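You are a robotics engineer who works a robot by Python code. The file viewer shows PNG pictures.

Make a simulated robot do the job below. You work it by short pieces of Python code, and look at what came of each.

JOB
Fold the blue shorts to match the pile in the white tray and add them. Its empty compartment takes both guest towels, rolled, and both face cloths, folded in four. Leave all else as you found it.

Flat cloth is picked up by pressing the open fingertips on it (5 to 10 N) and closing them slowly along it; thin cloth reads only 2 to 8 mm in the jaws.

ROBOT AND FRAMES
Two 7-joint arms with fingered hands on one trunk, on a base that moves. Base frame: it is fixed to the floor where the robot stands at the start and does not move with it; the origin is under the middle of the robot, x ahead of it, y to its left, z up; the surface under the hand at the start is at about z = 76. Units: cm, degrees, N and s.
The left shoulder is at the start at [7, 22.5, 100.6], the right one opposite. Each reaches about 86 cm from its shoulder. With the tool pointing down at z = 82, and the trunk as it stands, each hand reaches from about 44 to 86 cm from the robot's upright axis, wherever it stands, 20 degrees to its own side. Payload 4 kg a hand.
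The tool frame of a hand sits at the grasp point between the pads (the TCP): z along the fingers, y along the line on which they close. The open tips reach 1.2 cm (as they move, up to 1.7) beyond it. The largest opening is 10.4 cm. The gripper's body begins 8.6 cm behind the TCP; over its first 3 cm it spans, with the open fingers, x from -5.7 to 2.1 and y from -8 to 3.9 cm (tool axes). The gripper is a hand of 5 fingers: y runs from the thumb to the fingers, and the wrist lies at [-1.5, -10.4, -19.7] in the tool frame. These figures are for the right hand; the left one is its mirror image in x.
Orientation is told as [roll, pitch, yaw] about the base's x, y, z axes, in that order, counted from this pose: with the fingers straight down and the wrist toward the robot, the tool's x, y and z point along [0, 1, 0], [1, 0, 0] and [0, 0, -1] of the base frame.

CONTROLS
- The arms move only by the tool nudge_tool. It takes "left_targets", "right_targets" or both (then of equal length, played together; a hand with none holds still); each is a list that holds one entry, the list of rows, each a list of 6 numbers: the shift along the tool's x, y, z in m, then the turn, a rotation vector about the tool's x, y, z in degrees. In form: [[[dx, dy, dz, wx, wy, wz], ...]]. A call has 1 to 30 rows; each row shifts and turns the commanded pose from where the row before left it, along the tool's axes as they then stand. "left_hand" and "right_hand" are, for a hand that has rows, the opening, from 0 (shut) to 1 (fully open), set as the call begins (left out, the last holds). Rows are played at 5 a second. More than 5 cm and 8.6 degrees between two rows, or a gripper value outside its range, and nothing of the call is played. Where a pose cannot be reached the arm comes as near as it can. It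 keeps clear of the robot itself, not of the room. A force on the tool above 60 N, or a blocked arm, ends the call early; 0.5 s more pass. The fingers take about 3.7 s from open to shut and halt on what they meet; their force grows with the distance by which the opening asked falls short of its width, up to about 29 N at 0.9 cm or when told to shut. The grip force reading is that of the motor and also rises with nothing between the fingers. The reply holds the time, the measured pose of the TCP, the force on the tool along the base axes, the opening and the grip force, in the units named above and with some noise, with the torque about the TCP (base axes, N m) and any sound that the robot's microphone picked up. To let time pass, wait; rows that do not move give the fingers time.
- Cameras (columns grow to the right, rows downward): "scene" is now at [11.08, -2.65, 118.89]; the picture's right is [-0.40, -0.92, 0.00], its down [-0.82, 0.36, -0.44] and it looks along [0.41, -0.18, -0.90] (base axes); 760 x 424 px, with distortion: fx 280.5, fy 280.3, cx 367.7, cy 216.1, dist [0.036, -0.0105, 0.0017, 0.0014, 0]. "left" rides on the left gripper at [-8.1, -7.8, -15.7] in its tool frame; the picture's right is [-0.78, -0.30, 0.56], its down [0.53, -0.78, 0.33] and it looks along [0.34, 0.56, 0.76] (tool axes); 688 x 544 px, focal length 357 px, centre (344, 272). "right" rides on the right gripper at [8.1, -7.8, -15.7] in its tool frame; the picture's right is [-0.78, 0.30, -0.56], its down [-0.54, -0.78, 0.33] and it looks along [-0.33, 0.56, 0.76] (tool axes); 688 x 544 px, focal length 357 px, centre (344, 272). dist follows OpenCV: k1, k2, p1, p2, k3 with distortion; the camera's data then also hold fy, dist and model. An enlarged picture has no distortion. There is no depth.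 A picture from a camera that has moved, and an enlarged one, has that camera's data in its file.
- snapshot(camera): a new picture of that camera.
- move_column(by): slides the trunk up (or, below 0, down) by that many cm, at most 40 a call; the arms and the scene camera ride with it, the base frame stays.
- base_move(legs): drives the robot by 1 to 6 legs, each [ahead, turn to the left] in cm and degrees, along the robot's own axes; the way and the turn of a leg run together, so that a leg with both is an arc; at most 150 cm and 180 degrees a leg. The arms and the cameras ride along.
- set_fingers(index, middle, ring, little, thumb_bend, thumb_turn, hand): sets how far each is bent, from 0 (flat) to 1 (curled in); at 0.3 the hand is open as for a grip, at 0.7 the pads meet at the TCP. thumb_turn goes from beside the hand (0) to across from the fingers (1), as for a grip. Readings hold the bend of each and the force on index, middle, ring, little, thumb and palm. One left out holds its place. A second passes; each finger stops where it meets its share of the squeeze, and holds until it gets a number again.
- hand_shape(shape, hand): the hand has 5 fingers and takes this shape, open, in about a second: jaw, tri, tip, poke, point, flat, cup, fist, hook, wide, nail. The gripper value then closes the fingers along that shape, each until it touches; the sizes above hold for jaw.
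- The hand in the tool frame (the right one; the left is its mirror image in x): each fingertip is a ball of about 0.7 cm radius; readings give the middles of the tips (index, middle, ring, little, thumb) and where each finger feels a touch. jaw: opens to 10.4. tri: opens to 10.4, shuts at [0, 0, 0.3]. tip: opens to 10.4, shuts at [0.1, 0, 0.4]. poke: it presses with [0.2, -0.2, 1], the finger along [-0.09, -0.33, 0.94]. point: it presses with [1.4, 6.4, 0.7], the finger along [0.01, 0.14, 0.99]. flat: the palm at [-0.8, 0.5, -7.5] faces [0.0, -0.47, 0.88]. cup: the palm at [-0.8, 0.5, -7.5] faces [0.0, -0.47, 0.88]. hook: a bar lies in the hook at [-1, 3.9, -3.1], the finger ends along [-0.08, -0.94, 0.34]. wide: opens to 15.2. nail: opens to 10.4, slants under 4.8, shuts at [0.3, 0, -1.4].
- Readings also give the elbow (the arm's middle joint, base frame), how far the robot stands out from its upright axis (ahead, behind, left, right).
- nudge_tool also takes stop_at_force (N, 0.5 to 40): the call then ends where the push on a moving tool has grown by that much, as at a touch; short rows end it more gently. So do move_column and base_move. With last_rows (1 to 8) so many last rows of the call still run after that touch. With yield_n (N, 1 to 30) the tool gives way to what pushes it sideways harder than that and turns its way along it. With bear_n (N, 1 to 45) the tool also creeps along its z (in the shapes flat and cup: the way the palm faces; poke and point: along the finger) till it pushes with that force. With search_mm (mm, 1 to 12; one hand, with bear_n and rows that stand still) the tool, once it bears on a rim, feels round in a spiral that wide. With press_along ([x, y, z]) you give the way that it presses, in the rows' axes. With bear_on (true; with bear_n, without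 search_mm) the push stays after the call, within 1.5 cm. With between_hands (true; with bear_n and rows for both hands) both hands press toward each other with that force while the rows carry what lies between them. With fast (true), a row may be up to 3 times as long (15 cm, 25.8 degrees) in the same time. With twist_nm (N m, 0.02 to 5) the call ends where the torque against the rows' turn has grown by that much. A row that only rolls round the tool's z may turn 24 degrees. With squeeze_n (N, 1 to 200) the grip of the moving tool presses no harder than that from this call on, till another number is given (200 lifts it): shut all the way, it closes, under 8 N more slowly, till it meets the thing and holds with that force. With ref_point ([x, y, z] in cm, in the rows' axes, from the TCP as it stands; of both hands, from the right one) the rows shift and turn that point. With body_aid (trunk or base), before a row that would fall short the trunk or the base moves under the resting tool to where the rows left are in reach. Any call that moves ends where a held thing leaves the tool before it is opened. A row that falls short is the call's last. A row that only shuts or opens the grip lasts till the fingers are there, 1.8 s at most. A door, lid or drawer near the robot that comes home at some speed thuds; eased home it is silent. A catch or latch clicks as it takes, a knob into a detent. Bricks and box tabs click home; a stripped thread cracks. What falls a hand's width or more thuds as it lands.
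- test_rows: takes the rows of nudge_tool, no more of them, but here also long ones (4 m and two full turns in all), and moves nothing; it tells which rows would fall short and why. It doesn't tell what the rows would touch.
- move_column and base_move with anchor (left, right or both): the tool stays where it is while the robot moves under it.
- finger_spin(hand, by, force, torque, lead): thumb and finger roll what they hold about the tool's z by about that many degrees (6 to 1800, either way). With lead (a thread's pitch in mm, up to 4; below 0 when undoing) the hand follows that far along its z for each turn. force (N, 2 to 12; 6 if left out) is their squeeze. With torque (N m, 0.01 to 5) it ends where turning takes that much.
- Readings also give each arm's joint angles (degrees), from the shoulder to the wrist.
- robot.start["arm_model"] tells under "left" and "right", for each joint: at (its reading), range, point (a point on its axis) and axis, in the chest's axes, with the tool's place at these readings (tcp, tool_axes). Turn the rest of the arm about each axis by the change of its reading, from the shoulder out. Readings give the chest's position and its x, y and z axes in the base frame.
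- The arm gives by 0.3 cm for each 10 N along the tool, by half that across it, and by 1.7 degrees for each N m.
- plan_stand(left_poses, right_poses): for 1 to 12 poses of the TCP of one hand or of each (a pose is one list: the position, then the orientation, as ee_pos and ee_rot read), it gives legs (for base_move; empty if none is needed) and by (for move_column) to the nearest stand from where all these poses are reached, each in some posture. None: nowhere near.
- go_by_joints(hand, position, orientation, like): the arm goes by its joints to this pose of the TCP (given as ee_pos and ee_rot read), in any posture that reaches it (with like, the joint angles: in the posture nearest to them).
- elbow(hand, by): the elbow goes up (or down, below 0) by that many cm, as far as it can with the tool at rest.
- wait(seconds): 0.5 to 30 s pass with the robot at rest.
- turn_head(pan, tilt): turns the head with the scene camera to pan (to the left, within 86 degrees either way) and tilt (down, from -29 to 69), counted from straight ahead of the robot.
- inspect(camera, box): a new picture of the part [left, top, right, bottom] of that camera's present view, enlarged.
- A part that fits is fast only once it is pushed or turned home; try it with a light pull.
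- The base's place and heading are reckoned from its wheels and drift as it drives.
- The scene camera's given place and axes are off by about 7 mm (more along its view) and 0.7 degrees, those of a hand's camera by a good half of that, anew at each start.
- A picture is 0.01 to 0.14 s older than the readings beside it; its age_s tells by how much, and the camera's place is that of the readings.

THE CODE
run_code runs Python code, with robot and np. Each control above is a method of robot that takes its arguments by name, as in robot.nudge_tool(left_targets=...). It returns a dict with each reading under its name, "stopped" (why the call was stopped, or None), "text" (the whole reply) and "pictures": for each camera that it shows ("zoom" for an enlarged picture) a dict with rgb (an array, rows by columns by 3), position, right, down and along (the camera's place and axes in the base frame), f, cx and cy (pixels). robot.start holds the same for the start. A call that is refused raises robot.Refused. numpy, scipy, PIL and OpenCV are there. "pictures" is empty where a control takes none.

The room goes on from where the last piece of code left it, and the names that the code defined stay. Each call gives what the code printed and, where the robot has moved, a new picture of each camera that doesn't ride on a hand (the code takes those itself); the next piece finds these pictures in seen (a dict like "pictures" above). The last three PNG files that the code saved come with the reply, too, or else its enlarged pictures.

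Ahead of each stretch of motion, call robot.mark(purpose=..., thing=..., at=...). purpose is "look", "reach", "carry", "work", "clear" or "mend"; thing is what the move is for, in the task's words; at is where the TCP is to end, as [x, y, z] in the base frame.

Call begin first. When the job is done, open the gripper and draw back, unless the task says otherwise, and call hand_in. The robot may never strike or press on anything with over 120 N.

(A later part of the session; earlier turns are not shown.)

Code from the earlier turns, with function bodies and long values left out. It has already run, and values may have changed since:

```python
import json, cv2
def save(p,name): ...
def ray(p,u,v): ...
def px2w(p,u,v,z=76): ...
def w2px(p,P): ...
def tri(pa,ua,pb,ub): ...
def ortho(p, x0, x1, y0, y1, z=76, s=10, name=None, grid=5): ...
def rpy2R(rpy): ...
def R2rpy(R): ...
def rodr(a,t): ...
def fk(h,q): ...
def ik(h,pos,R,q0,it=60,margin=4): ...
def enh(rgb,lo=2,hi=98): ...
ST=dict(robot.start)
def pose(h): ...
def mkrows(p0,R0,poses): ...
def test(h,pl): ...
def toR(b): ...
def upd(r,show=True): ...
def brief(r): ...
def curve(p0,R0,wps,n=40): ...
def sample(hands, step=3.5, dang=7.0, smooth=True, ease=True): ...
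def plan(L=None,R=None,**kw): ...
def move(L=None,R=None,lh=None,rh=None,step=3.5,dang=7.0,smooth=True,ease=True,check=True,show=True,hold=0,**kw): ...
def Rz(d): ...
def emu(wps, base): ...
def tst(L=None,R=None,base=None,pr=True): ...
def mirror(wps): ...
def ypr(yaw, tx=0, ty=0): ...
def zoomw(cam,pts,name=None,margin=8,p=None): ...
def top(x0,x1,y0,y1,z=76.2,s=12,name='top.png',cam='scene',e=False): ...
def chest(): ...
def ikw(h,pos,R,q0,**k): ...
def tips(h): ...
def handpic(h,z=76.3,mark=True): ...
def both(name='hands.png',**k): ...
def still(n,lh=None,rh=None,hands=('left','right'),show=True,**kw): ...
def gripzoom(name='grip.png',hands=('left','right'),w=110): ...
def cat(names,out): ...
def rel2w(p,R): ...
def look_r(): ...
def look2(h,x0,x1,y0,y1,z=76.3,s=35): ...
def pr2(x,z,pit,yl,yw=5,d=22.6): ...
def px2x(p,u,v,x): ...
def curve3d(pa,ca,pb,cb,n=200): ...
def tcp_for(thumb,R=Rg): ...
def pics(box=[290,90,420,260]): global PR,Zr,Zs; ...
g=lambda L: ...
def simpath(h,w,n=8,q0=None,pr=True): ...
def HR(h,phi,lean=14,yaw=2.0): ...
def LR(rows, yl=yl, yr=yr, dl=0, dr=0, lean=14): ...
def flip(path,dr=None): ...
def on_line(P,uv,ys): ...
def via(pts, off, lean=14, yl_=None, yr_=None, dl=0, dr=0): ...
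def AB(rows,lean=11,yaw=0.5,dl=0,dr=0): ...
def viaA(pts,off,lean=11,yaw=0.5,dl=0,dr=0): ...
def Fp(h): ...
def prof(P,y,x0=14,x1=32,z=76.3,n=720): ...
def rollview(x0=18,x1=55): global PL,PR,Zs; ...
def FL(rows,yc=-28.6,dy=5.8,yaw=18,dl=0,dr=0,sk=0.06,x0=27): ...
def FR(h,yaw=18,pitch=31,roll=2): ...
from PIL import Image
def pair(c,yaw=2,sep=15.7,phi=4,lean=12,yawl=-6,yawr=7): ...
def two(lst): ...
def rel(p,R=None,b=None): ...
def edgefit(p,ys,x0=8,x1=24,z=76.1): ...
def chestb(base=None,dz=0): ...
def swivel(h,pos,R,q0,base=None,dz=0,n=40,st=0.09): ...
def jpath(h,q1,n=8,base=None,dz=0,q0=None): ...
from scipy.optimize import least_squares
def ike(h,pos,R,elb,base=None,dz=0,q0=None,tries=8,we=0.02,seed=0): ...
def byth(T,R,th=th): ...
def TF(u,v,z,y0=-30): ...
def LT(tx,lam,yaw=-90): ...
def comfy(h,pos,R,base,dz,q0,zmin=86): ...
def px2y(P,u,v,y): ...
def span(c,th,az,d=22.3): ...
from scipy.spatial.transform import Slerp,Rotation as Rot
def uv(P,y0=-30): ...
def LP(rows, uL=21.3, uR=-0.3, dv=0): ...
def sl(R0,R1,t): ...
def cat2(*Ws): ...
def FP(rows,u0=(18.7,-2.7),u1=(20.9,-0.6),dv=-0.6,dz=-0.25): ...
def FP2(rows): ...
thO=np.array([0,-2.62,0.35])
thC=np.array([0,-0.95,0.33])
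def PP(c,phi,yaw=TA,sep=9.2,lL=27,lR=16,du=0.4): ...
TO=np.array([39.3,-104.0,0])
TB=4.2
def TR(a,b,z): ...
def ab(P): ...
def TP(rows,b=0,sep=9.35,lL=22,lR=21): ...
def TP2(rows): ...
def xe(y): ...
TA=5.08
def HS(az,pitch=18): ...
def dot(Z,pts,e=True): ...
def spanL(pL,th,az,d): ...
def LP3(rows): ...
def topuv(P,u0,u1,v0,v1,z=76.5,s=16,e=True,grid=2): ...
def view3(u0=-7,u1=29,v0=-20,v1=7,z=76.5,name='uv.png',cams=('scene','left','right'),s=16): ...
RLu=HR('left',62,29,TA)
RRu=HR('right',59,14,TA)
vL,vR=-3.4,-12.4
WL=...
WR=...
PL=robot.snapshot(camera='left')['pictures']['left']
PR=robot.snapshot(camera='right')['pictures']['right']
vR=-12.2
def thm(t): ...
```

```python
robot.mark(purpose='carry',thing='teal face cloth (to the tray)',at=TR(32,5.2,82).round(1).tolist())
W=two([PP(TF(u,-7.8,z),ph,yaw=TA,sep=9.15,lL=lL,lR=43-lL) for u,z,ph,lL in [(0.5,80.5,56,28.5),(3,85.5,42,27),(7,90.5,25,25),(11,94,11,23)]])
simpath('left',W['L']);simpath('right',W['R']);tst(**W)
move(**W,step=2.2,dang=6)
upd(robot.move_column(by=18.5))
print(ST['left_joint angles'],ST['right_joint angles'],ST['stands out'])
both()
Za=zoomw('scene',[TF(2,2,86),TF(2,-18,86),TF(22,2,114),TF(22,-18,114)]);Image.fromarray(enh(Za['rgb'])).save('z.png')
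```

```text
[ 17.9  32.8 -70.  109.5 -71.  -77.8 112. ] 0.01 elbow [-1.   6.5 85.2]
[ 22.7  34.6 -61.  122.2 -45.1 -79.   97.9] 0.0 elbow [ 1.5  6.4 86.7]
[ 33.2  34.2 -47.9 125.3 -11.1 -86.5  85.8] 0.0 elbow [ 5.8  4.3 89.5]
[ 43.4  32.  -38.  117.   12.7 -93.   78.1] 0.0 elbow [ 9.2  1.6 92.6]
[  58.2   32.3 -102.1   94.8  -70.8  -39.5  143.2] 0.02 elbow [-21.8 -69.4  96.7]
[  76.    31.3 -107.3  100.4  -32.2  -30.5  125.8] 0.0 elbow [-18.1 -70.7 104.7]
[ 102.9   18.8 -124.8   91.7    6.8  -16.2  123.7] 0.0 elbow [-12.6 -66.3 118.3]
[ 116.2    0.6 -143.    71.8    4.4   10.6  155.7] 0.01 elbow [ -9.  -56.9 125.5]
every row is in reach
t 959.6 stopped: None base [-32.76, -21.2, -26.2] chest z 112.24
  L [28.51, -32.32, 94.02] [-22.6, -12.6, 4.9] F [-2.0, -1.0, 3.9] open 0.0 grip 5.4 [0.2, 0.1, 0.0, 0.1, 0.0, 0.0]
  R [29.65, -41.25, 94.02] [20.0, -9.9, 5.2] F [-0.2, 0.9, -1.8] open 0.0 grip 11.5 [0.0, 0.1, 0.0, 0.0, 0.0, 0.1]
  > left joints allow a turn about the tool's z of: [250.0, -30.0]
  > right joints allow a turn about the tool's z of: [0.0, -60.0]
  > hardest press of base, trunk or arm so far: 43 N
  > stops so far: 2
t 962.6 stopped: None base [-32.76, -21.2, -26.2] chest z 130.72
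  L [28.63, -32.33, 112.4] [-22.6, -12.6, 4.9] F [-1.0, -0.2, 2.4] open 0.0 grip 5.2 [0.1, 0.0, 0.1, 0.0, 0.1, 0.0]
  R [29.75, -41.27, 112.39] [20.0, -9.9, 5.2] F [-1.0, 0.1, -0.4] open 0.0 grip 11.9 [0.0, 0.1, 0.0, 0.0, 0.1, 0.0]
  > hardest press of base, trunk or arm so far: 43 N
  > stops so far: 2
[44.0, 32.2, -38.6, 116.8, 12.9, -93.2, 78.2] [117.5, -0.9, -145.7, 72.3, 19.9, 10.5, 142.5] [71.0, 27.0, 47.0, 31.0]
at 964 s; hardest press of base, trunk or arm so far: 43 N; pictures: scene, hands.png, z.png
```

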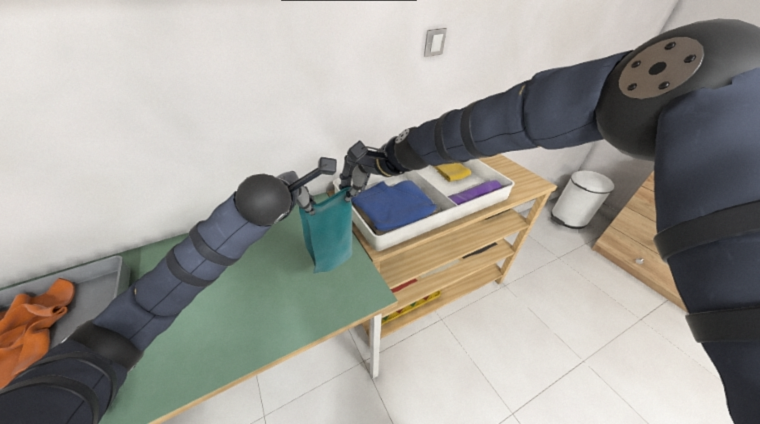

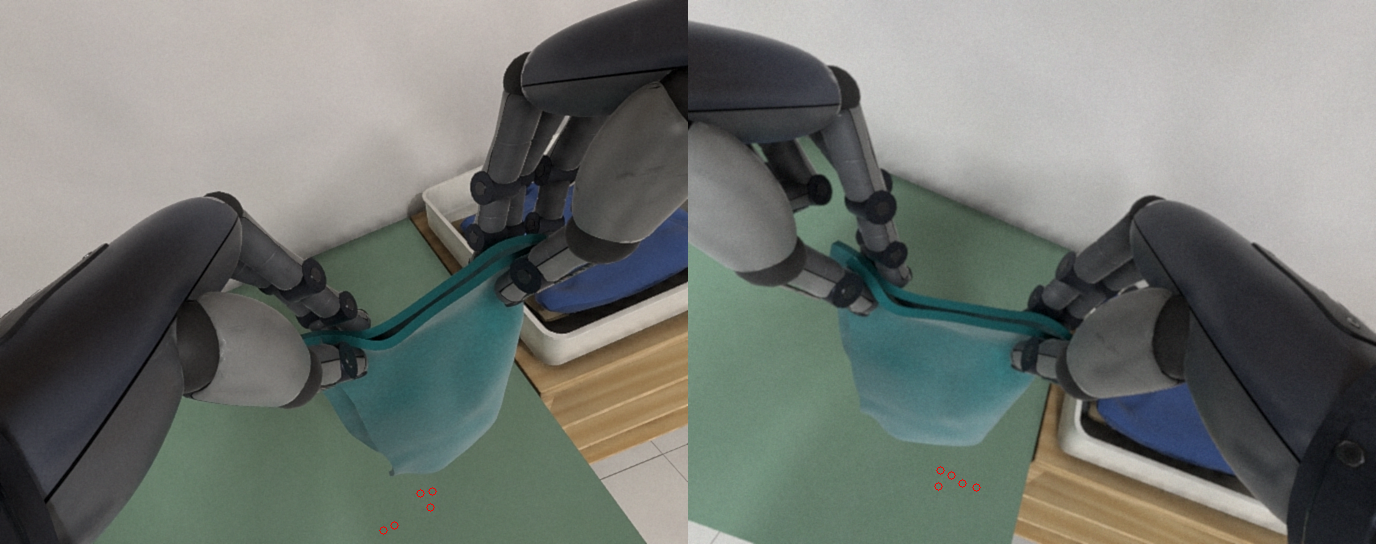

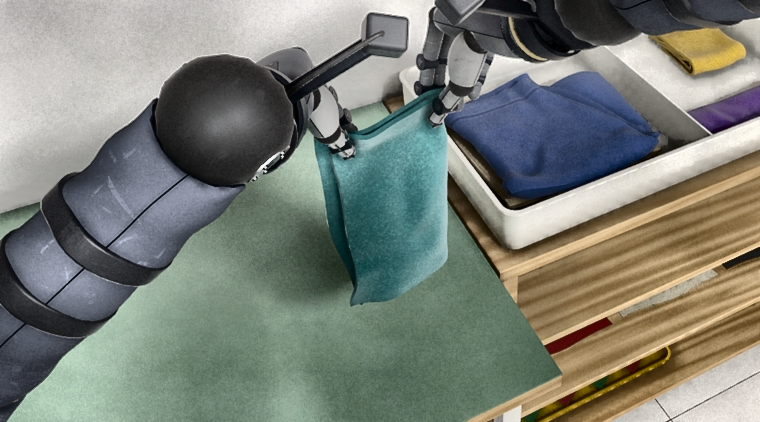

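```python
p,R=pose('right');print(ST['right_elbow'])
def swivel(h,target,n=12,q0=None,p=None,R=None):
    if p is None: p,R=pose(h)
    c,C=chestb(None,0);pc=C.T@(p-c);Rc=C.T@R;q=np.radians(q0 if q0 is not None else ST[h+'_joint angles'])
    e0=C@fk(h,q)[2][3]+c
    for t in np.linspace(0,1,n+1)[1:]:
        zt=e0[2]+(target-e0[2])*t;qp=q.copy()
        def f(q):
            p_,R_,P,A=fk(h,q);return np.r_[p_-pc,20*Rot.from_matrix(Rc@R_.T).as_rotvec(),0.3*((C@P[3]+c)[2]-zt),0.05*(q-qp)]
        s=least_squares(f,q,max_nfev=60);q=s.x
        print(np.degrees(q).round(0),(C@fk(h,q)[2][3]+c).round(0),np.linalg.norm(s.fun[:6]).round(2))
    return np.degrees(q)
swivel('right',116,n=14)
```

```text
[-8.9, -56.1, 144.5]
[ 113.    4. -136.   72.  -27.   11.  181.] [ -9. -59. 142.] 0.0
[ 109.    8. -128.   72.  -54.   15.  201.] [-10. -61. 140.] 0.0
[ 105.   11. -121.   72.  -68.   19.  209.] [-10. -62. 138.] 0.0
[ 101.   13. -113.   72.  -78.   24.  213.] [-10. -63. 136.] 0.0
[  97.   14. -107.   72.  -85.   28.  214.] [-10. -64. 134.] 0.0
[  93.   15. -100.   72.  -91.   32.  215.] [-10. -65. 132.] 0.0
[ 89.  15. -93.  72. -96.  36. 214.] [-10. -65. 130.] 0.0
[  85.   15.  -87.   72. -101.   40.  213.] [-11. -65. 128.] 0.0
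[  81.   15.  -80.   72. -105.   44.  212.] [-11. -64. 126.] 0.0
[  77.   14.  -73.   72. -109.   48.  210.] [-11. -64. 124.] 0.0
[  73.   12.  -66.   72. -114.   53.  208.] [-11. -63. 122.] 0.0
[  69.   10.  -59.   72. -118.   57.  205.] [-11. -62. 120.] 0.0
[  65.    8.  -52.   72. -124.   61.  202.] [-10. -60. 118.] 0.0
[  61.    4.  -43.   72. -130.   66.  198.] [-10. -58. 116.] 0.0
at 964 s; hardest press of base, trunk or arm so far: 43 N; pictures: none, as the robot has not moved
```

```python
bT=[-2.2,-93,-8.7]
def PT(a,b,z,ph,lL,lR=None,sep=9.15,dy=0): return PP(TR(a,b,z),ph,yaw=TB+dy,sep=sep,lL=lL,lR=lR if lR is not None else 43-lL)
for name,rows in {'direct':[(27,5.2,112.4,12,12),(34,5.2,111,12,12)],'phi':[(24,6,112.4,24,18),(27,5.2,112.4,24,12)],'phi2':[(22,7,112.4,22,23),(27,5.2,112.4,26,20)]}.items():
    W=two([PT(*r) for r in rows]);print(name)
    simpath('right',emu(W['R'],bT),n=12)
    tst(L=W['L'],R=W['R'],base=bT)
print([uv(p) for p,R in emu(W['R'],bT)])
```

```text
direct
[ 113.4   12.  -141.3   75.5   11.1    2.5  155.6] 0.01 elbow [-11.6 -62.8 142.2]
[ 103.     2.3 -143.    47.6   10.2   16.4  159.1] 0.0 elbow [ -7.3 -58.8 136.6]
every row is in reach
phi
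[ 112.9   18.1 -135.4   92.2    3.8  -21.1  148.7] 0.02 elbow [-13.6 -65.5 141.8]
[ 104.9   21.2 -127.7   82.4   -2.6  -11.6  149.5] 0.01 elbow [-13.6 -67.2 137.6]
every row is in reach
phi2
[ 120.7   10.9 -143.    97.     9.8  -24.6  152.6] 0.01 elbow [-12.8 -61.6 146. ]
[ 112.    14.8 -137.4   85.4    0.4  -19.4  152.5] 0.02 elbow [-12.3 -64.2 141.4]
every row is in reach
[array([  6.7, -17.6, 112.4]), array([ 10.9, -20.9, 112.4])]
at 964 s; hardest press of base, trunk or arm so far: 43 N; pictures: scene
```

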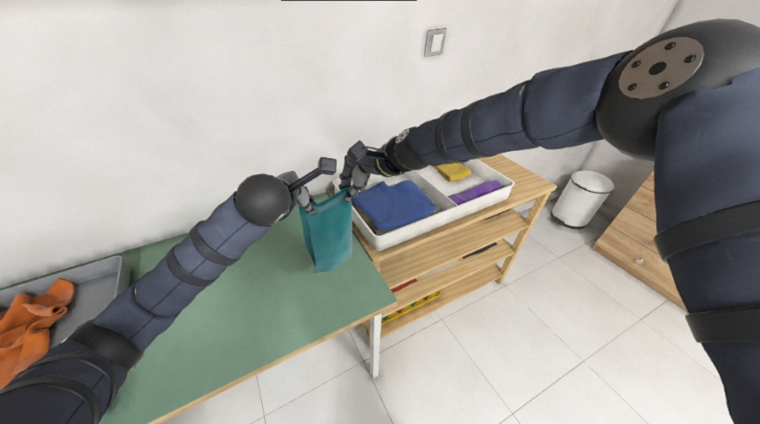

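```python
W=two([PT(24,6,112.4,23,17)]);We=dict(L=emu(W['L'],bT),R=emu(W['R'],bT))
q=simpath('right',We['R'],n=12);simpath('left',We['L'])
q2=swivel('right',116,n=8,q0=q,p=We['R'][0][0],R=We['R'][0][1])
W2=two([PT(34,5.2,111,12,12),PT(24,5.2,111,12,12)])
p0=pose
print(uv(We['L'][0][0]),uv(We['R'][0][0]))
```

```text
[ 112.7   18.5 -135.1   91.5    4.3  -19.3  148.6] 0.02 elbow [-13.7 -65.7 141.7]
[ 47.5  29.6 -47.1 110.8   8.3 -76.6  68. ] 0.02 elbow [ 10.3  -0.4 111.8]
[ 107.   23. -125.   92.   18.  -21.  126.] [-15. -68. 138.] 0.0
[ 100.   27. -116.   92.   28.  -24.  109.] [-15. -69. 135.] 0.0
[  94.   29. -106.   92.   34.  -27.   95.] [-16. -70. 132.] 0.0
[ 87.  30. -96.  92.  37. -31.  85.] [-17. -71. 129.] 0.0
[ 80.  30. -87.  92.  39. -35.  75.] [-17. -71. 126.] 0.0
[ 73.  29. -77.  92.  40. -39.  67.] [-17. -70. 122.] 0.0
[ 66.  27. -67.  92.  40. -43.  59.] [-17. -69. 119.] 0.0
[ 59.  24. -57.  92.  39. -48.  52.] [-18. -67. 116.] 0.0
[ 10.8 -10.3 112.4] [  8.3 -19.2 112.4]
at 964 s; hardest press of base, trunk or arm so far: 43 N; pictures: none, as the robot has not moved
```

```python
move(**We,lh=0,rh=0,step=2.0,dang=5,squeeze_n=12)
print(ST['left_joint angles'],ST['right_joint angles'])
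if ST['right_joint angles'][5]<-10 and abs(ST['right_joint angles'][4])<40:
    upd(robot.elbow(hand='right',by=-24))
print(ST['left_joint angles'],ST['right_joint angles'],ST['right_elbow'],ST['stands out'])
both()
```

```text
t 965.5 stopped: None base [-32.76, -21.2, -26.2] chest z 130.73
  L [29.0, -39.43, 112.55] [-17.2, -24.3, -13.4] F [-3.1, -4.3, 3.7] open 0.0 grip 11.8 [0.0, 0.0, 0.1, 0.0, 0.0, 0.0]
  R [27.33, -48.27, 112.49] [26.1, -21.5, -13.4] F [1.2, 2.8, -1.9] open 0.0 grip 12.1 [0.0, 0.0, 0.0, 0.0, 0.0, 0.0]
  > left joints allow a turn about the tool's z of: [230.0, -60.0]
  > right joints allow a turn about the tool's z of: [150.0, -110.0]
  > hardest press of base, trunk or arm so far: 43 N
  > stops so far: 2
[47.1, 29.1, -46.3, 110.8, 8.5, -76.8, 67.2] [109.7, 21.1, -130.0, 91.7, 11.9, -20.0, 136.7]
t 968.0 stopped: None base [-32.76, -21.2, -26.2] chest z 130.75
  L [28.99, -39.49, 112.61] [-17.3, -24.4, -13.4] F [-3.1, -4.5, 2.2] open 0.0 grip 11.9 [0.0, 0.1, 0.0, 0.0, 0.1, 0.0]
  R [27.29, -48.37, 112.37] [26.0, -21.3, -13.2] F [0.7, 3.1, -0.7] open 0.0 grip 11.8 [0.1, 0.0, 0.1, 0.1, 0.1, 0.0]
  > hardest press of base, trunk or arm so far: 43 N
  > stops so far: 2
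[47.5, 29.4, -46.7, 110.8, 8.7, -76.6, 67.7] [60.7, 25.0, -59.1, 91.5, 39.2, -46.9, 52.8] [-17.6, -67.5, 116.6] [70.0, 27.0, 45.0, 43.0]
at 969 s; hardest press of base, trunk or arm so far: 43 N; pictures: scene, hands.png
```

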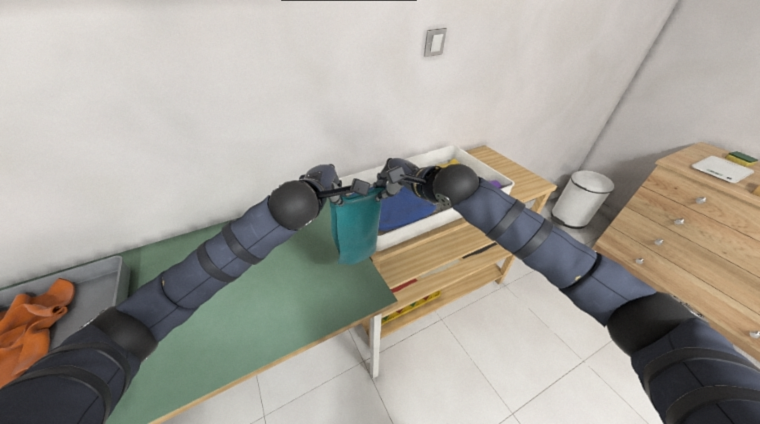

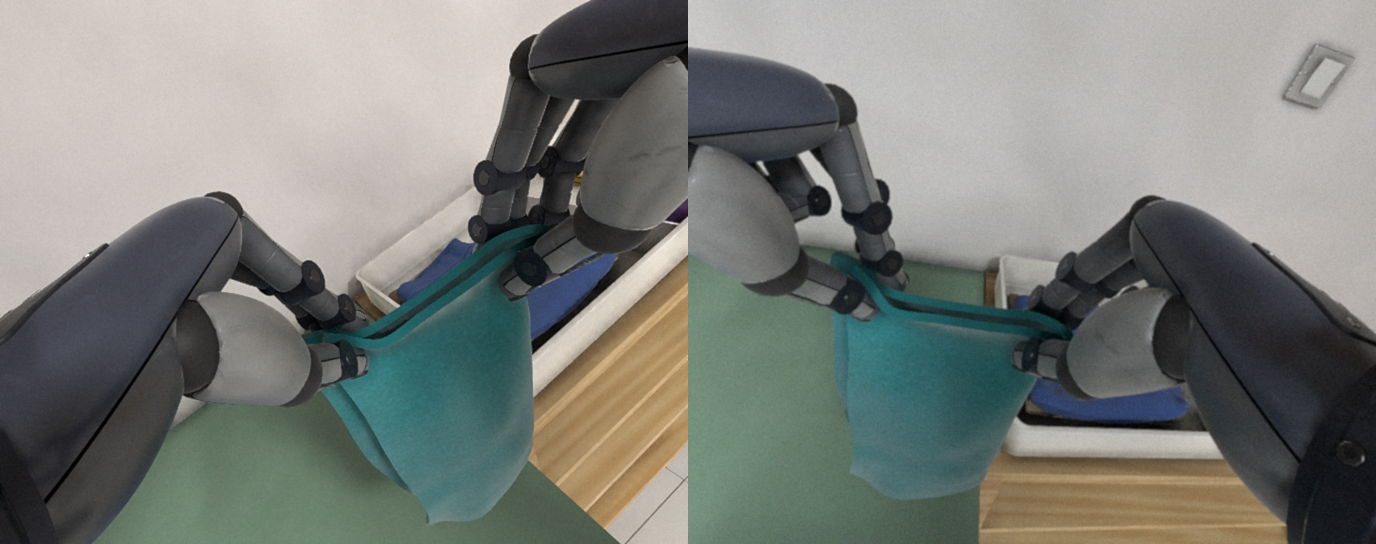

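```python
Zt=robot.inspect(camera='scene',box=[350,140,540,260])['pictures']['zoom']
im=Zt['rgb'].copy()
for a,b in [(0,-14.7),(0,14.7),(0,45),(37.5,-14.7),(37.5,14.7)]:
    q=w2px(Zt,TR(a,b,84.7));cv2.circle(im,(int(q[0]),int(q[1])),4,(255,0,0),1)
Image.fromarray(im).save('z.png')
def simdrive(b,legs):
    x,y,h=b
    for d,t in legs:
        n=50
        for i in range(n):
            h+=t/n/2;x+=d/n*np.cos(np.radians(h));y+=d/n*np.sin(np.radians(h));h+=t/n/2
        print(round(x,1),round(y,1),round(h,1))
simdrive(ST['robot x, y, heading'],[[0,-43],[71,0],[12,62]])
```

```text
-32.8 -21.2 -69.2
-7.5 -87.6 -69.2
1.4 -94.6 -7.2
at 969 s; hardest press of base, trunk or arm so far: 43 N; pictures: z.png
```

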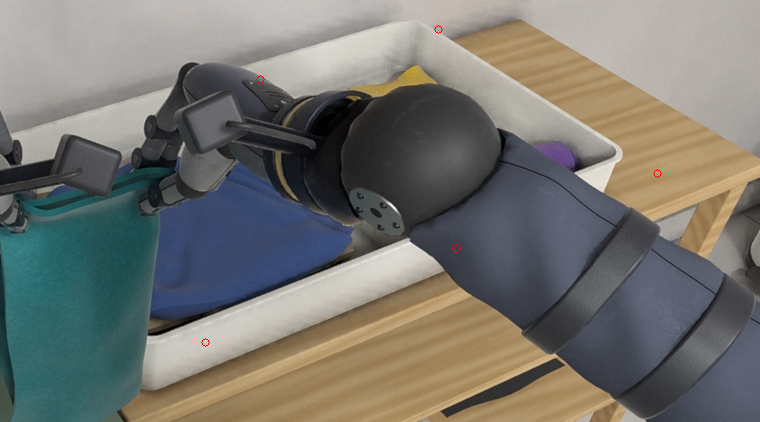

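```python
for n,q in [('near right',(624,153)),('far right',(413,19)),('near rim',(400,245)),('near left',(145,340))]:
    P=px2w(Zt,*q,84.7);print(n,P.round(1),ab(P))
```

```text
near right [  45.  -118.1   84.7] [  4.6 -14.5  84.7]
far right [  81.7 -114.4   84.7] [ 41.5 -13.5  84.7]
near rim [ 41.  -84.2  84.7] [ 3.1 19.6 84.7]
near left [ 38.5 -54.   84.7] [ 2.9 49.9 84.7]
at 969 s; hardest press of base, trunk or arm so far: 43 N; pictures: none, as the robot has not moved
```

```python
r=upd(robot.base_move(legs=[[0,-43],[69,0],[11,62]]))
both()
```

```text
t 977.8 stopped: None base [-1.8, -92.0, -6.0] chest z 130.74
  L [62.57, -87.57, 112.48] [-17.4, -24.4, 6.9] F [-2.1, -3.1, 0.9] open 0.0 grip 12.5 [0.1, 0.0, 0.0, 0.0, 0.0, 0.1]
  R [64.08, -96.56, 112.38] [25.9, -21.3, 7.0] F [-0.8, 1.7, -0.5] open 0.0 grip 12.1 [0.0, 0.1, 0.1, 0.0, 0.0, 0.0]
  > hardest press of base, trunk or arm so far: 43 N
  > stops so far: 2
at 978 s; hardest press of base, trunk or arm so far: 43 N; pictures: scene, hands.png
```

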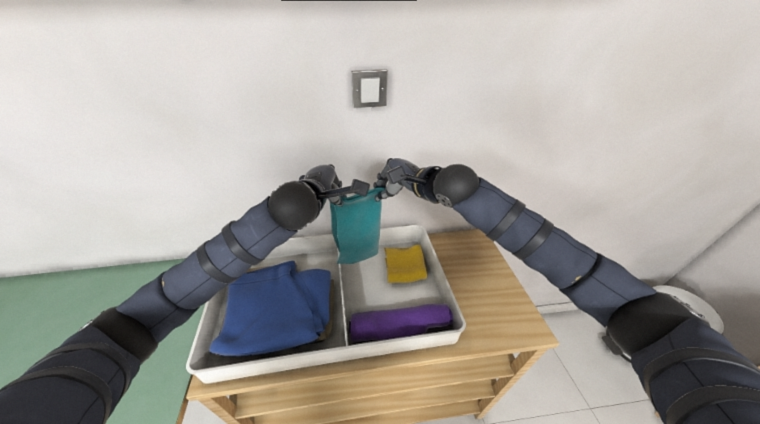

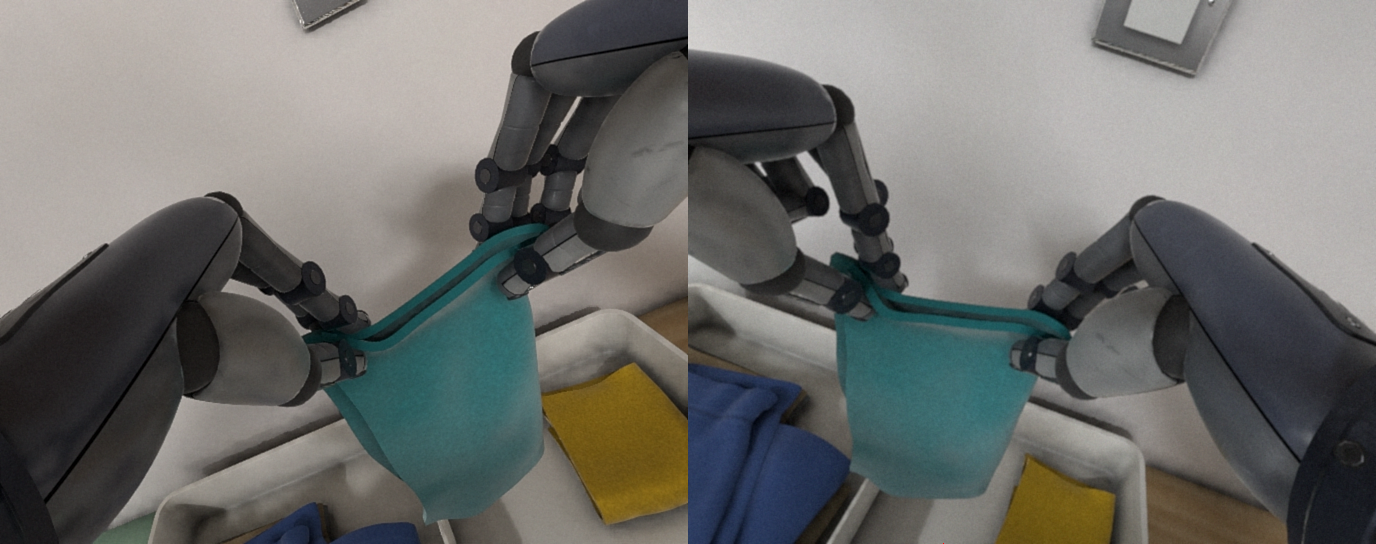

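```python
Zt=robot.inspect(camera='scene',box=[300,210,490,360])['pictures']['zoom'];save(Zt,'z.png')
PL=robot.snapshot(camera='left')['pictures']['left'];PR=robot.snapshot(camera='right')['pictures']['right']
def topab(P,a0,a1,b0,b1,z,s=12,e=False,grid=2):
    us=np.arange(a1,a0,-1/s);vs=np.arange(b1,b0,-1/s);V,U=np.meshgrid(vs,us)
    Wd=TO+[0,0,z]+U[...,None]*Rz(TB)[:,0]+V[...,None]*Rz(TB)[:,1]
    q=w2px(P,Wd).astype(np.float32);src=enh(P['rgb']) if e else P['rgb']
    im=cv2.remap(src,q[...,0],q[...,1],cv2.INTER_LINEAR)
    for u in range(int(np.ceil(a0/grid))*grid,int(a1)+1,grid):
        y=int((a1-u)*s);cv2.putText(im,str(u),(2,y+4),0,0.35,(255,0,0),1)
        for v in range(int(np.ceil(b0/grid))*grid,int(b1)+1,grid):
            cv2.circle(im,(int((b1-v)*s),y),1,(0,0,0) if u and v else (255,0,0),-1)
    for v in range(int(np.ceil(b0/grid/2))*grid*2,int(b1)+1,grid*2): cv2.putText(im,str(v),(int((b1-v)*s)-6,10),0,0.35,(255,0,0),1)
    return im
def tview(z,name='ab.png',a0=-4,a1=44,b0=-18,b1=22,cams=('scene','left','right'),s=12,e=False):
    ims=[]
    for c in cams:
        P=zoomw(c,[TR(a0,b0,z),TR(a0,b1,z),TR(a1,b0,z),TR(a1,b1,z)]) if c=='scene' else robot.snapshot(camera=c)['pictures'][c]
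        ims.append(topab(P,a0,a1,b0,b1,z,s=s,e=e))
    Image.fromarray(np.hstack(ims)).save(name)
tview(84.7,'rim.png');tview(77.5,'floor.png');print(TO,TB)
```

```text
[  39.3 -104.     0. ] 4.2
at 978 s; hardest press of base, trunk or arm so far: 43 N; pictures: z.png, rim.png, floor.png
```

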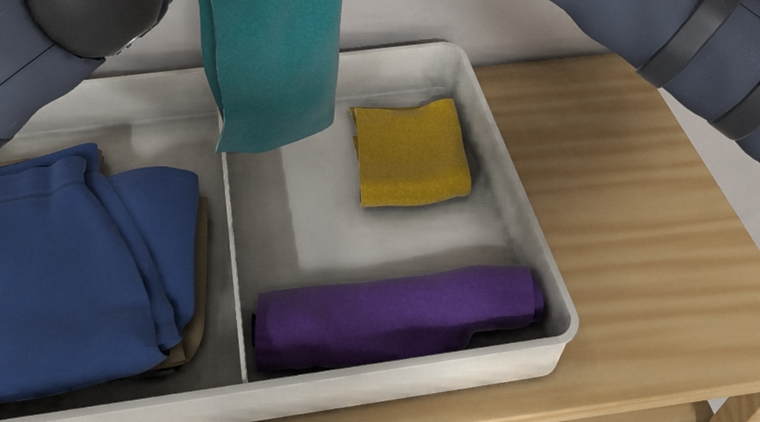

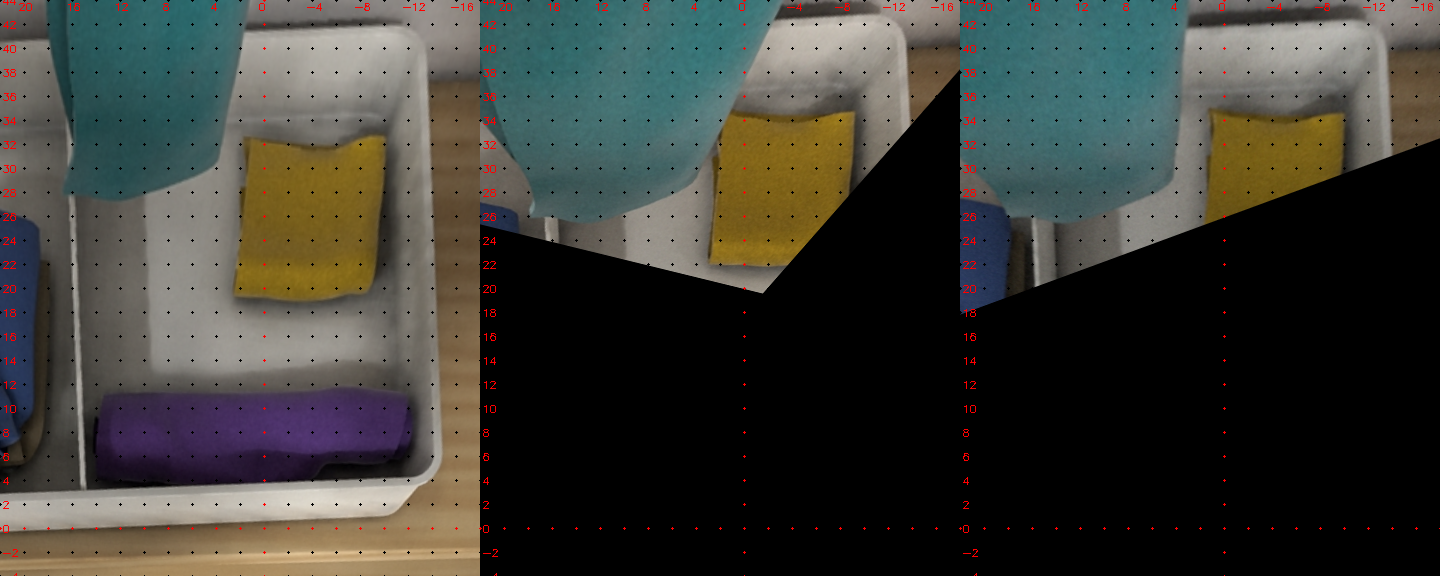

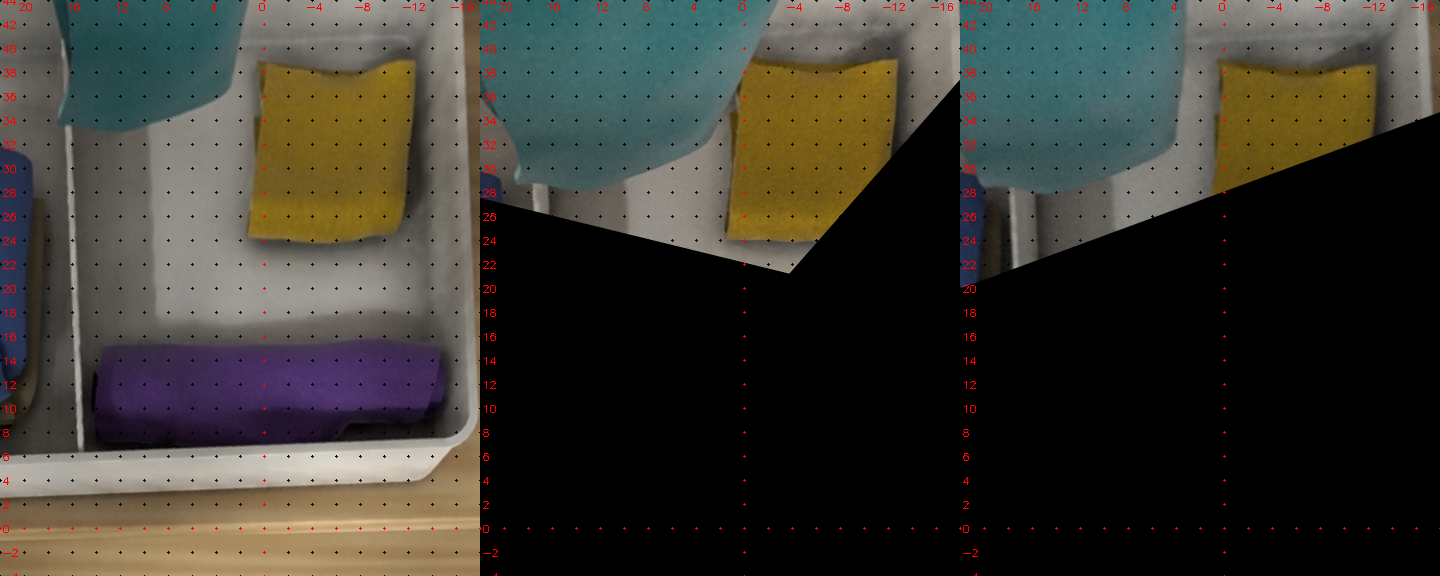

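```python
TO=TR(3.7,0.35,0);TB=6.3;print(TO)
tview(84.7,'rim.png',cams=('scene','left'));tview(77.5,'floor.png',cams=('scene','left','right'),e=True)
print(ST['left_fingertips'],ST['right_fingertips'])
for lL in (17,12,6,0):
    R=HR('left',11.5,lL,0);print(lL,(np.array(ST['left_fingertips'])@R.T).round(1).tolist(),'body',(R@[5.8,0,-8.6]).round(1),'cam',(R@[-8.1,-7.8,-15.7]).round(1))
    R=HR('right',8.5,43-lL,0);print('   R',(np.array(ST['right_fingertips'])@R.T).round(1).tolist(),'body',(R@[-5.8,0,-8.6]).round(1),'cam',(R@[8.1,-7.8,-15.7]+[0,-9.15,0]).round(1))
Zd=robot.inspect(camera='right',box=[120,440,330,544])['pictures']['zoom'];Image.fromarray(enh(Zd['rgb'])).save('z2.png')
Zs=robot.inspect(camera='scene',box=[315,180,405,275])['pictures']['zoom']
PL=robot.snapshot(camera='left')['pictures']['left'];PR=robot.snapshot(camera='right')['pictures']['right']
for n,a,b in [('tail left',(426,523),(163,474)),('tail right',(541,452),(295,492))]:
    r=tri(PL,a,PR,b);print(n,ab(r[0]),r[1].round(1))
print(ab(pose('left')[0]),ab(pose('right')[0]))
```

```text
[  42.9644302 -103.3799586    0.       ]
[[-0.9, 0.15, 0.43], [0.81, 0.51, 0.49], [2.51, -0.44, -6.59], [3.72, -0.46, -7.09], [-0.01, -1.16, 0.47]] [[0.47, 0.56, 0.4], [-1.07, 0.41, 0.48], [-2.73, -0.06, 0.04], [-4.16, 0.18, -1.19], [0.15, -1.16, 0.54]]
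17 [[0.2, -1.0, -0.1], [0.6, 0.6, -0.6], [-1.5, 4.3, 5.4], [-1.6, 5.6, 5.5], [-1.0, -0.1, -0.7]] body [-1.3  8.1  6.4] cam [-11.1  -3.2  15.5]
   R [[0.6, 0.6, -0.1], [0.5, -0.8, -0.8], [0.1, -2.4, -1.2], [0.3, -4.3, -0.7], [-1.1, 0.4, -0.6]] body [-0.8 -9.   5.1] cam [-10.3  -8.8  16.3]
12 [[0.2, -1.0, -0.2], [0.6, 0.7, -0.5], [-1.6, 3.8, 5.7], [-1.7, 5.1, 5.9], [-1.0, -0.1, -0.7]] body [-1.4  7.5  7.1] cam [-11.   -4.7  15.1]
   R [[0.6, 0.6, -0.0], [0.5, -0.7, -0.9], [0.2, -2.3, -1.4], [0.3, -4.2, -1.1], [-1.1, 0.4, -0.6]] body [-0.6 -9.4  4.3] cam [-10.3 -10.3  16.3]
6 [[0.2, -0.9, -0.3], [0.6, 0.8, -0.5], [-1.7, 3.2, 6.1], [-1.8, 4.4, 6.4], [-1.0, -0.1, -0.7]] body [-1.6  6.7  7.8] cam [-10.9  -6.4  14.6]
   R [[0.6, 0.6, 0.0], [0.6, -0.6, -1.0], [0.2, -2.2, -1.7], [0.4, -4.0, -1.5], [-1.1, 0.4, -0.5]] body [-0.5 -9.8  3.3] cam [-10.3 -12.1  16.1]
0 [[0.2, -0.9, -0.4], [0.6, 0.8, -0.4], [-1.7, 2.5, 6.4], [-1.9, 3.7, 6.9], [-1.0, -0.0, -0.7]] body [-1.7  5.8  8.4] cam [-10.8  -8.1  13.8]
   R [[0.5, 0.6, 0.1], [0.6, -0.5, -1.0], [0.2, -2.0, -1.9], [0.5, -3.9, -1.9], [-1.1, 0.5, -0.5]] body [ -0.3 -10.1   2.3] cam [-10.2 -13.9  15.7]
tail left [22.9 16.5 84.4] 0.4
tail right [25.7  3.1 84.1] 0.1
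[ 21.2  13.6 112.5] [ 21.7   4.5 112.4]
at 978 s; hardest press of base, trunk or arm so far: 43 N; pictures: rim.png, floor.png, z2.png
```

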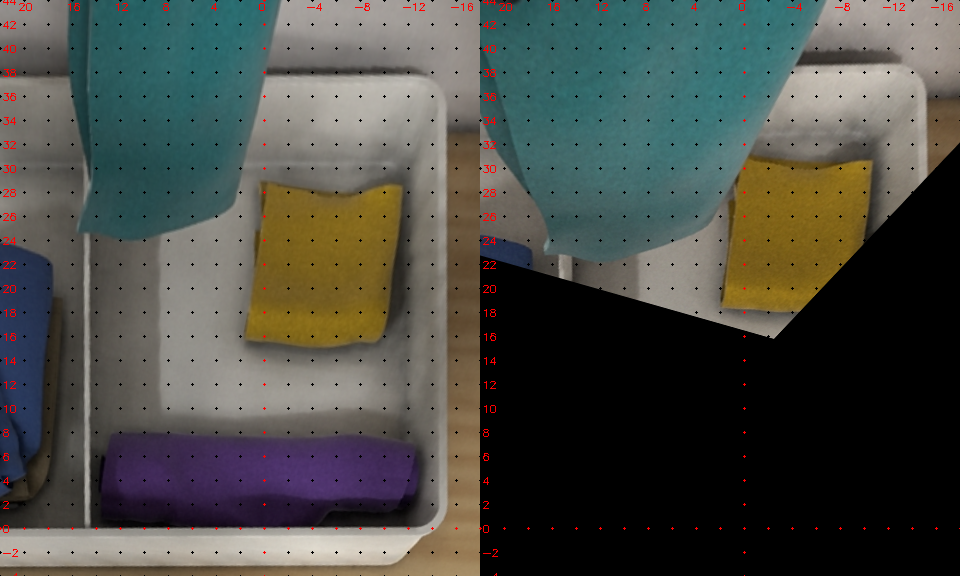

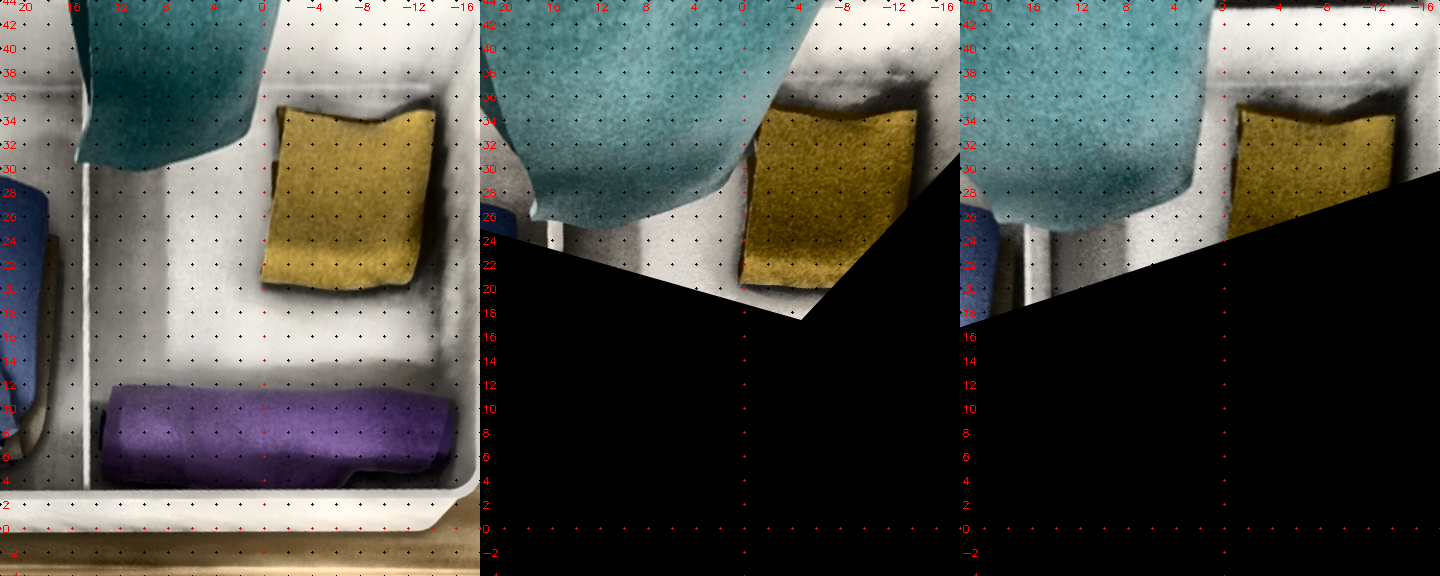

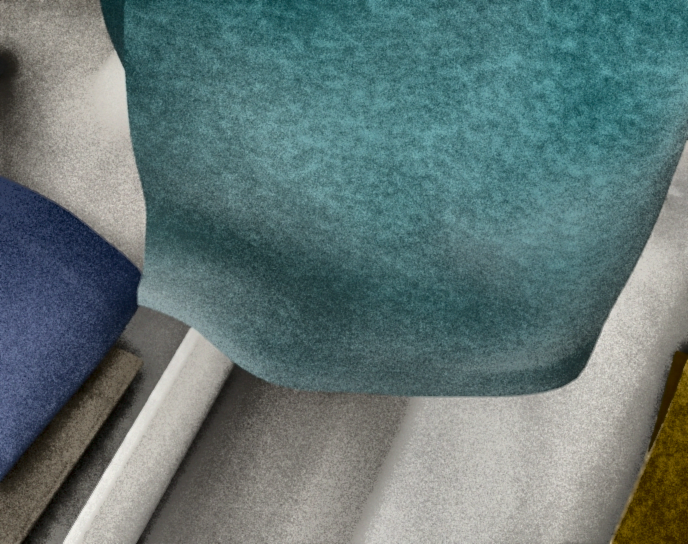

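```python
b0=ST['robot x, y, heading'];print(ab([b0[0],b0[1],0]))
rows=[(33.3,6.7,101,20,13),(29.3,6.7,97,17,12),(18.5,6.7,86.5,12,12),(27,6.7,87,6,12),(32.6,6.7,81.3,4,12)]
for dz in (-12,-16,-20):
    print('dz',dz)
    for h,k in (('left',0),('right',1)):
        q=ST[h+'_joint angles']
        for r_ in rows:
            p,R=PT(*r_)[k];r=comfy(h,p,R,b0,dz,q);q=r[1];print('  ',h[0],r[0],r[1],ab(r[2]))
```

```text
[-43.2  16.2   0. ]
dz -12
   l -29.0 [ 61.  19. -48.  78.  14. -66.  57.] [ -1.6  39.8 104. ]
   l -30.0 [ 55.  20. -49.  86.  13. -70.  61.] [ -3.5  41.  102. ]
   l -25.0 [ 40.  24. -53. 101.   4. -75.  71.] [-9.1 44.7 96. ]
   l -29.0 [ 50.  19. -50.  79.  17. -67.  60.] [-5.6 40.2 99. ]
   l -22.0 [ 54.  12. -50.  54.  20. -52.  53.] [ -4.  36. 101.]
   r -18.0 [ 70.   8. -51.  49.  64. -40.  18.] [-10.8 -16.5 109. ]
   r -24.0 [ 63.  14. -52.  61.  60. -41.  26.] [-14.2 -19.2 105. ]
   r -27.0 [ 45.  24. -52.  84.  47. -42.  39.] [-21.7 -23.4  98. ]
   r -20.0 [ 57.  10. -49.  53.  61. -45.  20.] [-14.9 -17.1 102. ]
   r 37.0 [ 65.  -6. -40.  13.  72. -34.  -9.] [-11.   -8.5 106. ]
dz -16
   l -28.0 [ 64.  18. -46.  79.  17. -70.  55.] [ -1.6  39.8 102. ]
   l -26.0 [ 59.  20. -47.  87.  15. -74.  58.] [ -2.5  40.9 100. ]
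   l -20.0 [ 43.  24. -51. 104.   7. -80.  69.] [-8.1 44.5 93. ]
   l -27.0 [ 52.  19. -48.  82.  19. -73.  58.] [-4.6 40.1 96. ]
   l -23.0 [ 55.  13. -48.  59.  21. -58.  52.] [-3.9 37.  97. ]
   r -18.0 [ 73.   8. -50.  50.  63. -43.  20.] [-10.8 -16.5 106. ]
   r -24.0 [ 66.  14. -51.  63.  59. -46.  28.] [-13.3 -20.3 103. ]
   r -32.0 [ 48.  25. -51.  88.  48. -47.  41.] [-20.8 -24.5  95. ]
   r -21.0 [ 60.  11. -49.  57.  60. -49.  24.] [-14.  -18.2  99. ]
   r 25.0 [ 69.  -4. -51.  16.  80. -38.  -4.] [-10.1  -9.6 104. ]
dz -20
   l -27.0 [ 68.  17. -45.  78.  19. -73.  53.] [ -0.7  38.7 100. ]
   l -22.0 [ 63.  19. -46.  87.  18. -78.  57.] [-1.6 39.8 97. ]
   l -15.0 [ 47.  24. -50. 107.  11. -85.  68.] [-6.2 43.3 91. ]
   l -23.0 [ 56.  19. -47.  84.  21. -77.  58.] [-3.6 40.  94. ]
   l -24.0 [ 58.  14. -48.  63.  23. -63.  52.] [-2.9 36.9 95. ]
   r -18.0 [ 77.   8. -49.  50.  63. -47.  22.] [ -9.8 -16.6 104. ]
   r -24.0 [ 69.  14. -50.  64.  60. -49.  30.] [-12.3 -20.4 101. ]
   r -36.0 [ 51.  26. -51.  91.  49. -51.  44.] [-19.9 -25.6  93. ]
   r -23.0 [ 63.  13. -49.  60.  60. -53.  28.] [-13.2 -19.3  97. ]
   r 15.0 [ 70.  -3. -45.  20.  71. -43.   1.] [-10.2 -10.6 101. ]
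at 978 s; hardest press of base, trunk or arm so far: 43 N; pictures: none, as the robot has not moved
```

```python
for h,k in (('left',0),('right',1)):
    q=ST[h+'_joint angles']
    for r_ in [(33,6.7,101,20,16),(18,6.7,86,12,16),(30.7,6.7,81.3,8,16)]:
        p,R=PT(*r_)[k];r=comfy(h,p,R,b0,-16,q);q=r[1];print('  ',h[0],r[0],r[1],ab(r[2]))
W=two([PT(27,7.3,115.5,22,16.5),PT(32.5,6.7,117.4,20,16)])
simpath('right',W['R']);tst(**W)
```

```text
l -29.0 [ 63.  19. -45.  80.  18. -68.  56.] [ -1.6  39.8 102. ]
   l -24.0 [ 40.  26. -50. 106.   8. -76.  70.] [-9.  45.6 92. ]
   l -27.0 [ 50.  17. -49.  69.  18. -56.  58.] [-4.6 40.1 95. ]
   r -19.0 [ 74.   9. -53.  53.  60. -44.  25.] [-11.  -17.5 107. ]
   r -34.0 [ 48.  26. -54.  90.  43. -49.  45.] [-20.8 -24.5  95. ]
   r -4.0 [ 62.   1. -47.  34.  62. -39.   7.] [-12.4 -12.3 100. ]
[ 68.3  20.4 -59.1  76.6  50.  -44.6  43.2] 0.02 elbow [  31.3 -127.8  120. ]
[ 75.5  11.6 -58.3  54.9  62.5 -42.8  28. ] 0.0 elbow [  34.  -123.1  123.6]
every row is in reach
at 978 s; hardest press of base, trunk or arm so far: 43 N; pictures: scene
```

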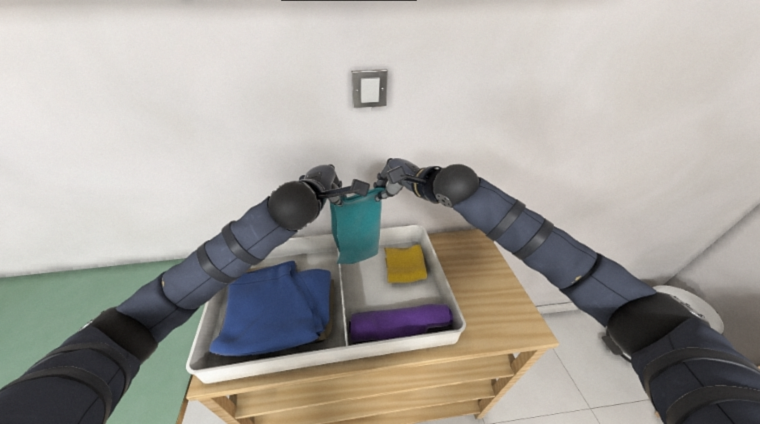

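```python
S=robot.snapshot(camera='scene')['pictures']['scene']
r=tri(S,(352,107),PR,(405,43));print('switch',ab(r[0]),r[1]);r=tri(S,(352,107),PL,(305,31));print('switch',ab(r[0]),r[1])
if ab(r[0])[0]>38:
    move(**W,step=2.5)
    upd(robot.move_column(by=-15.5))
    Zs=zoomw('scene',[TR(20,18,76),TR(20,-6,76),TR(40,18,103),TR(40,-6,103)]);Image.fromarray(enh(Zs['rgb'])).save('z.png')
    both()
```

```text
switch [ 41.4   7.6 125.1] 0.15728594497864146
switch [ 39.    8.1 126. ] 0.46133819298386264
t 979.6 stopped: None base [-1.8, -92.0, -6.0] chest z 130.84
  L [73.8, -88.69, 117.52] [-16.0, -21.4, 6.4] F [-0.4, -4.8, 3.6] open 0.0 grip 12.1 [0.0, 0.0, 0.0, 0.0, 0.0, 0.0]
  R [75.18, -97.63, 117.4] [26.8, -18.7, 6.6] F [-0.9, 1.7, -1.0] open 0.0 grip 11.7 [0.0, 0.0, 0.0, 0.0, 0.1, 0.0]
  > left joints allow a turn about the tool's z of: [110.0, -90.0]
  > right joints allow a turn about the tool's z of: [70.0, -40.0]
  > hardest press of base, trunk or arm so far: 43 N
  > stops so far: 2
t 982.5 stopped: None base [-1.8, -92.0, -6.0] chest z 115.22
  L [73.77, -88.73, 102.05] [-16.1, -21.6, 6.4] F [-0.4, -5.1, 2.4] open 0.0 grip 11.8 [0.0, 0.1, 0.0, 0.0, 0.1, 0.0]
  R [75.21, -97.67, 102.02] [26.8, -18.8, 6.5] F [-0.6, 3.4, -1.0] open 0.0 grip 11.9 [0.0, 0.1, 0.1, 0.0, 0.0, 0.0]
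  > hardest press of base, trunk or arm so far: 43 N
  > stops so far: 2
at 983 s; hardest press of base, trunk or arm so far: 43 N; pictures: scene, z.png, hands.png
```

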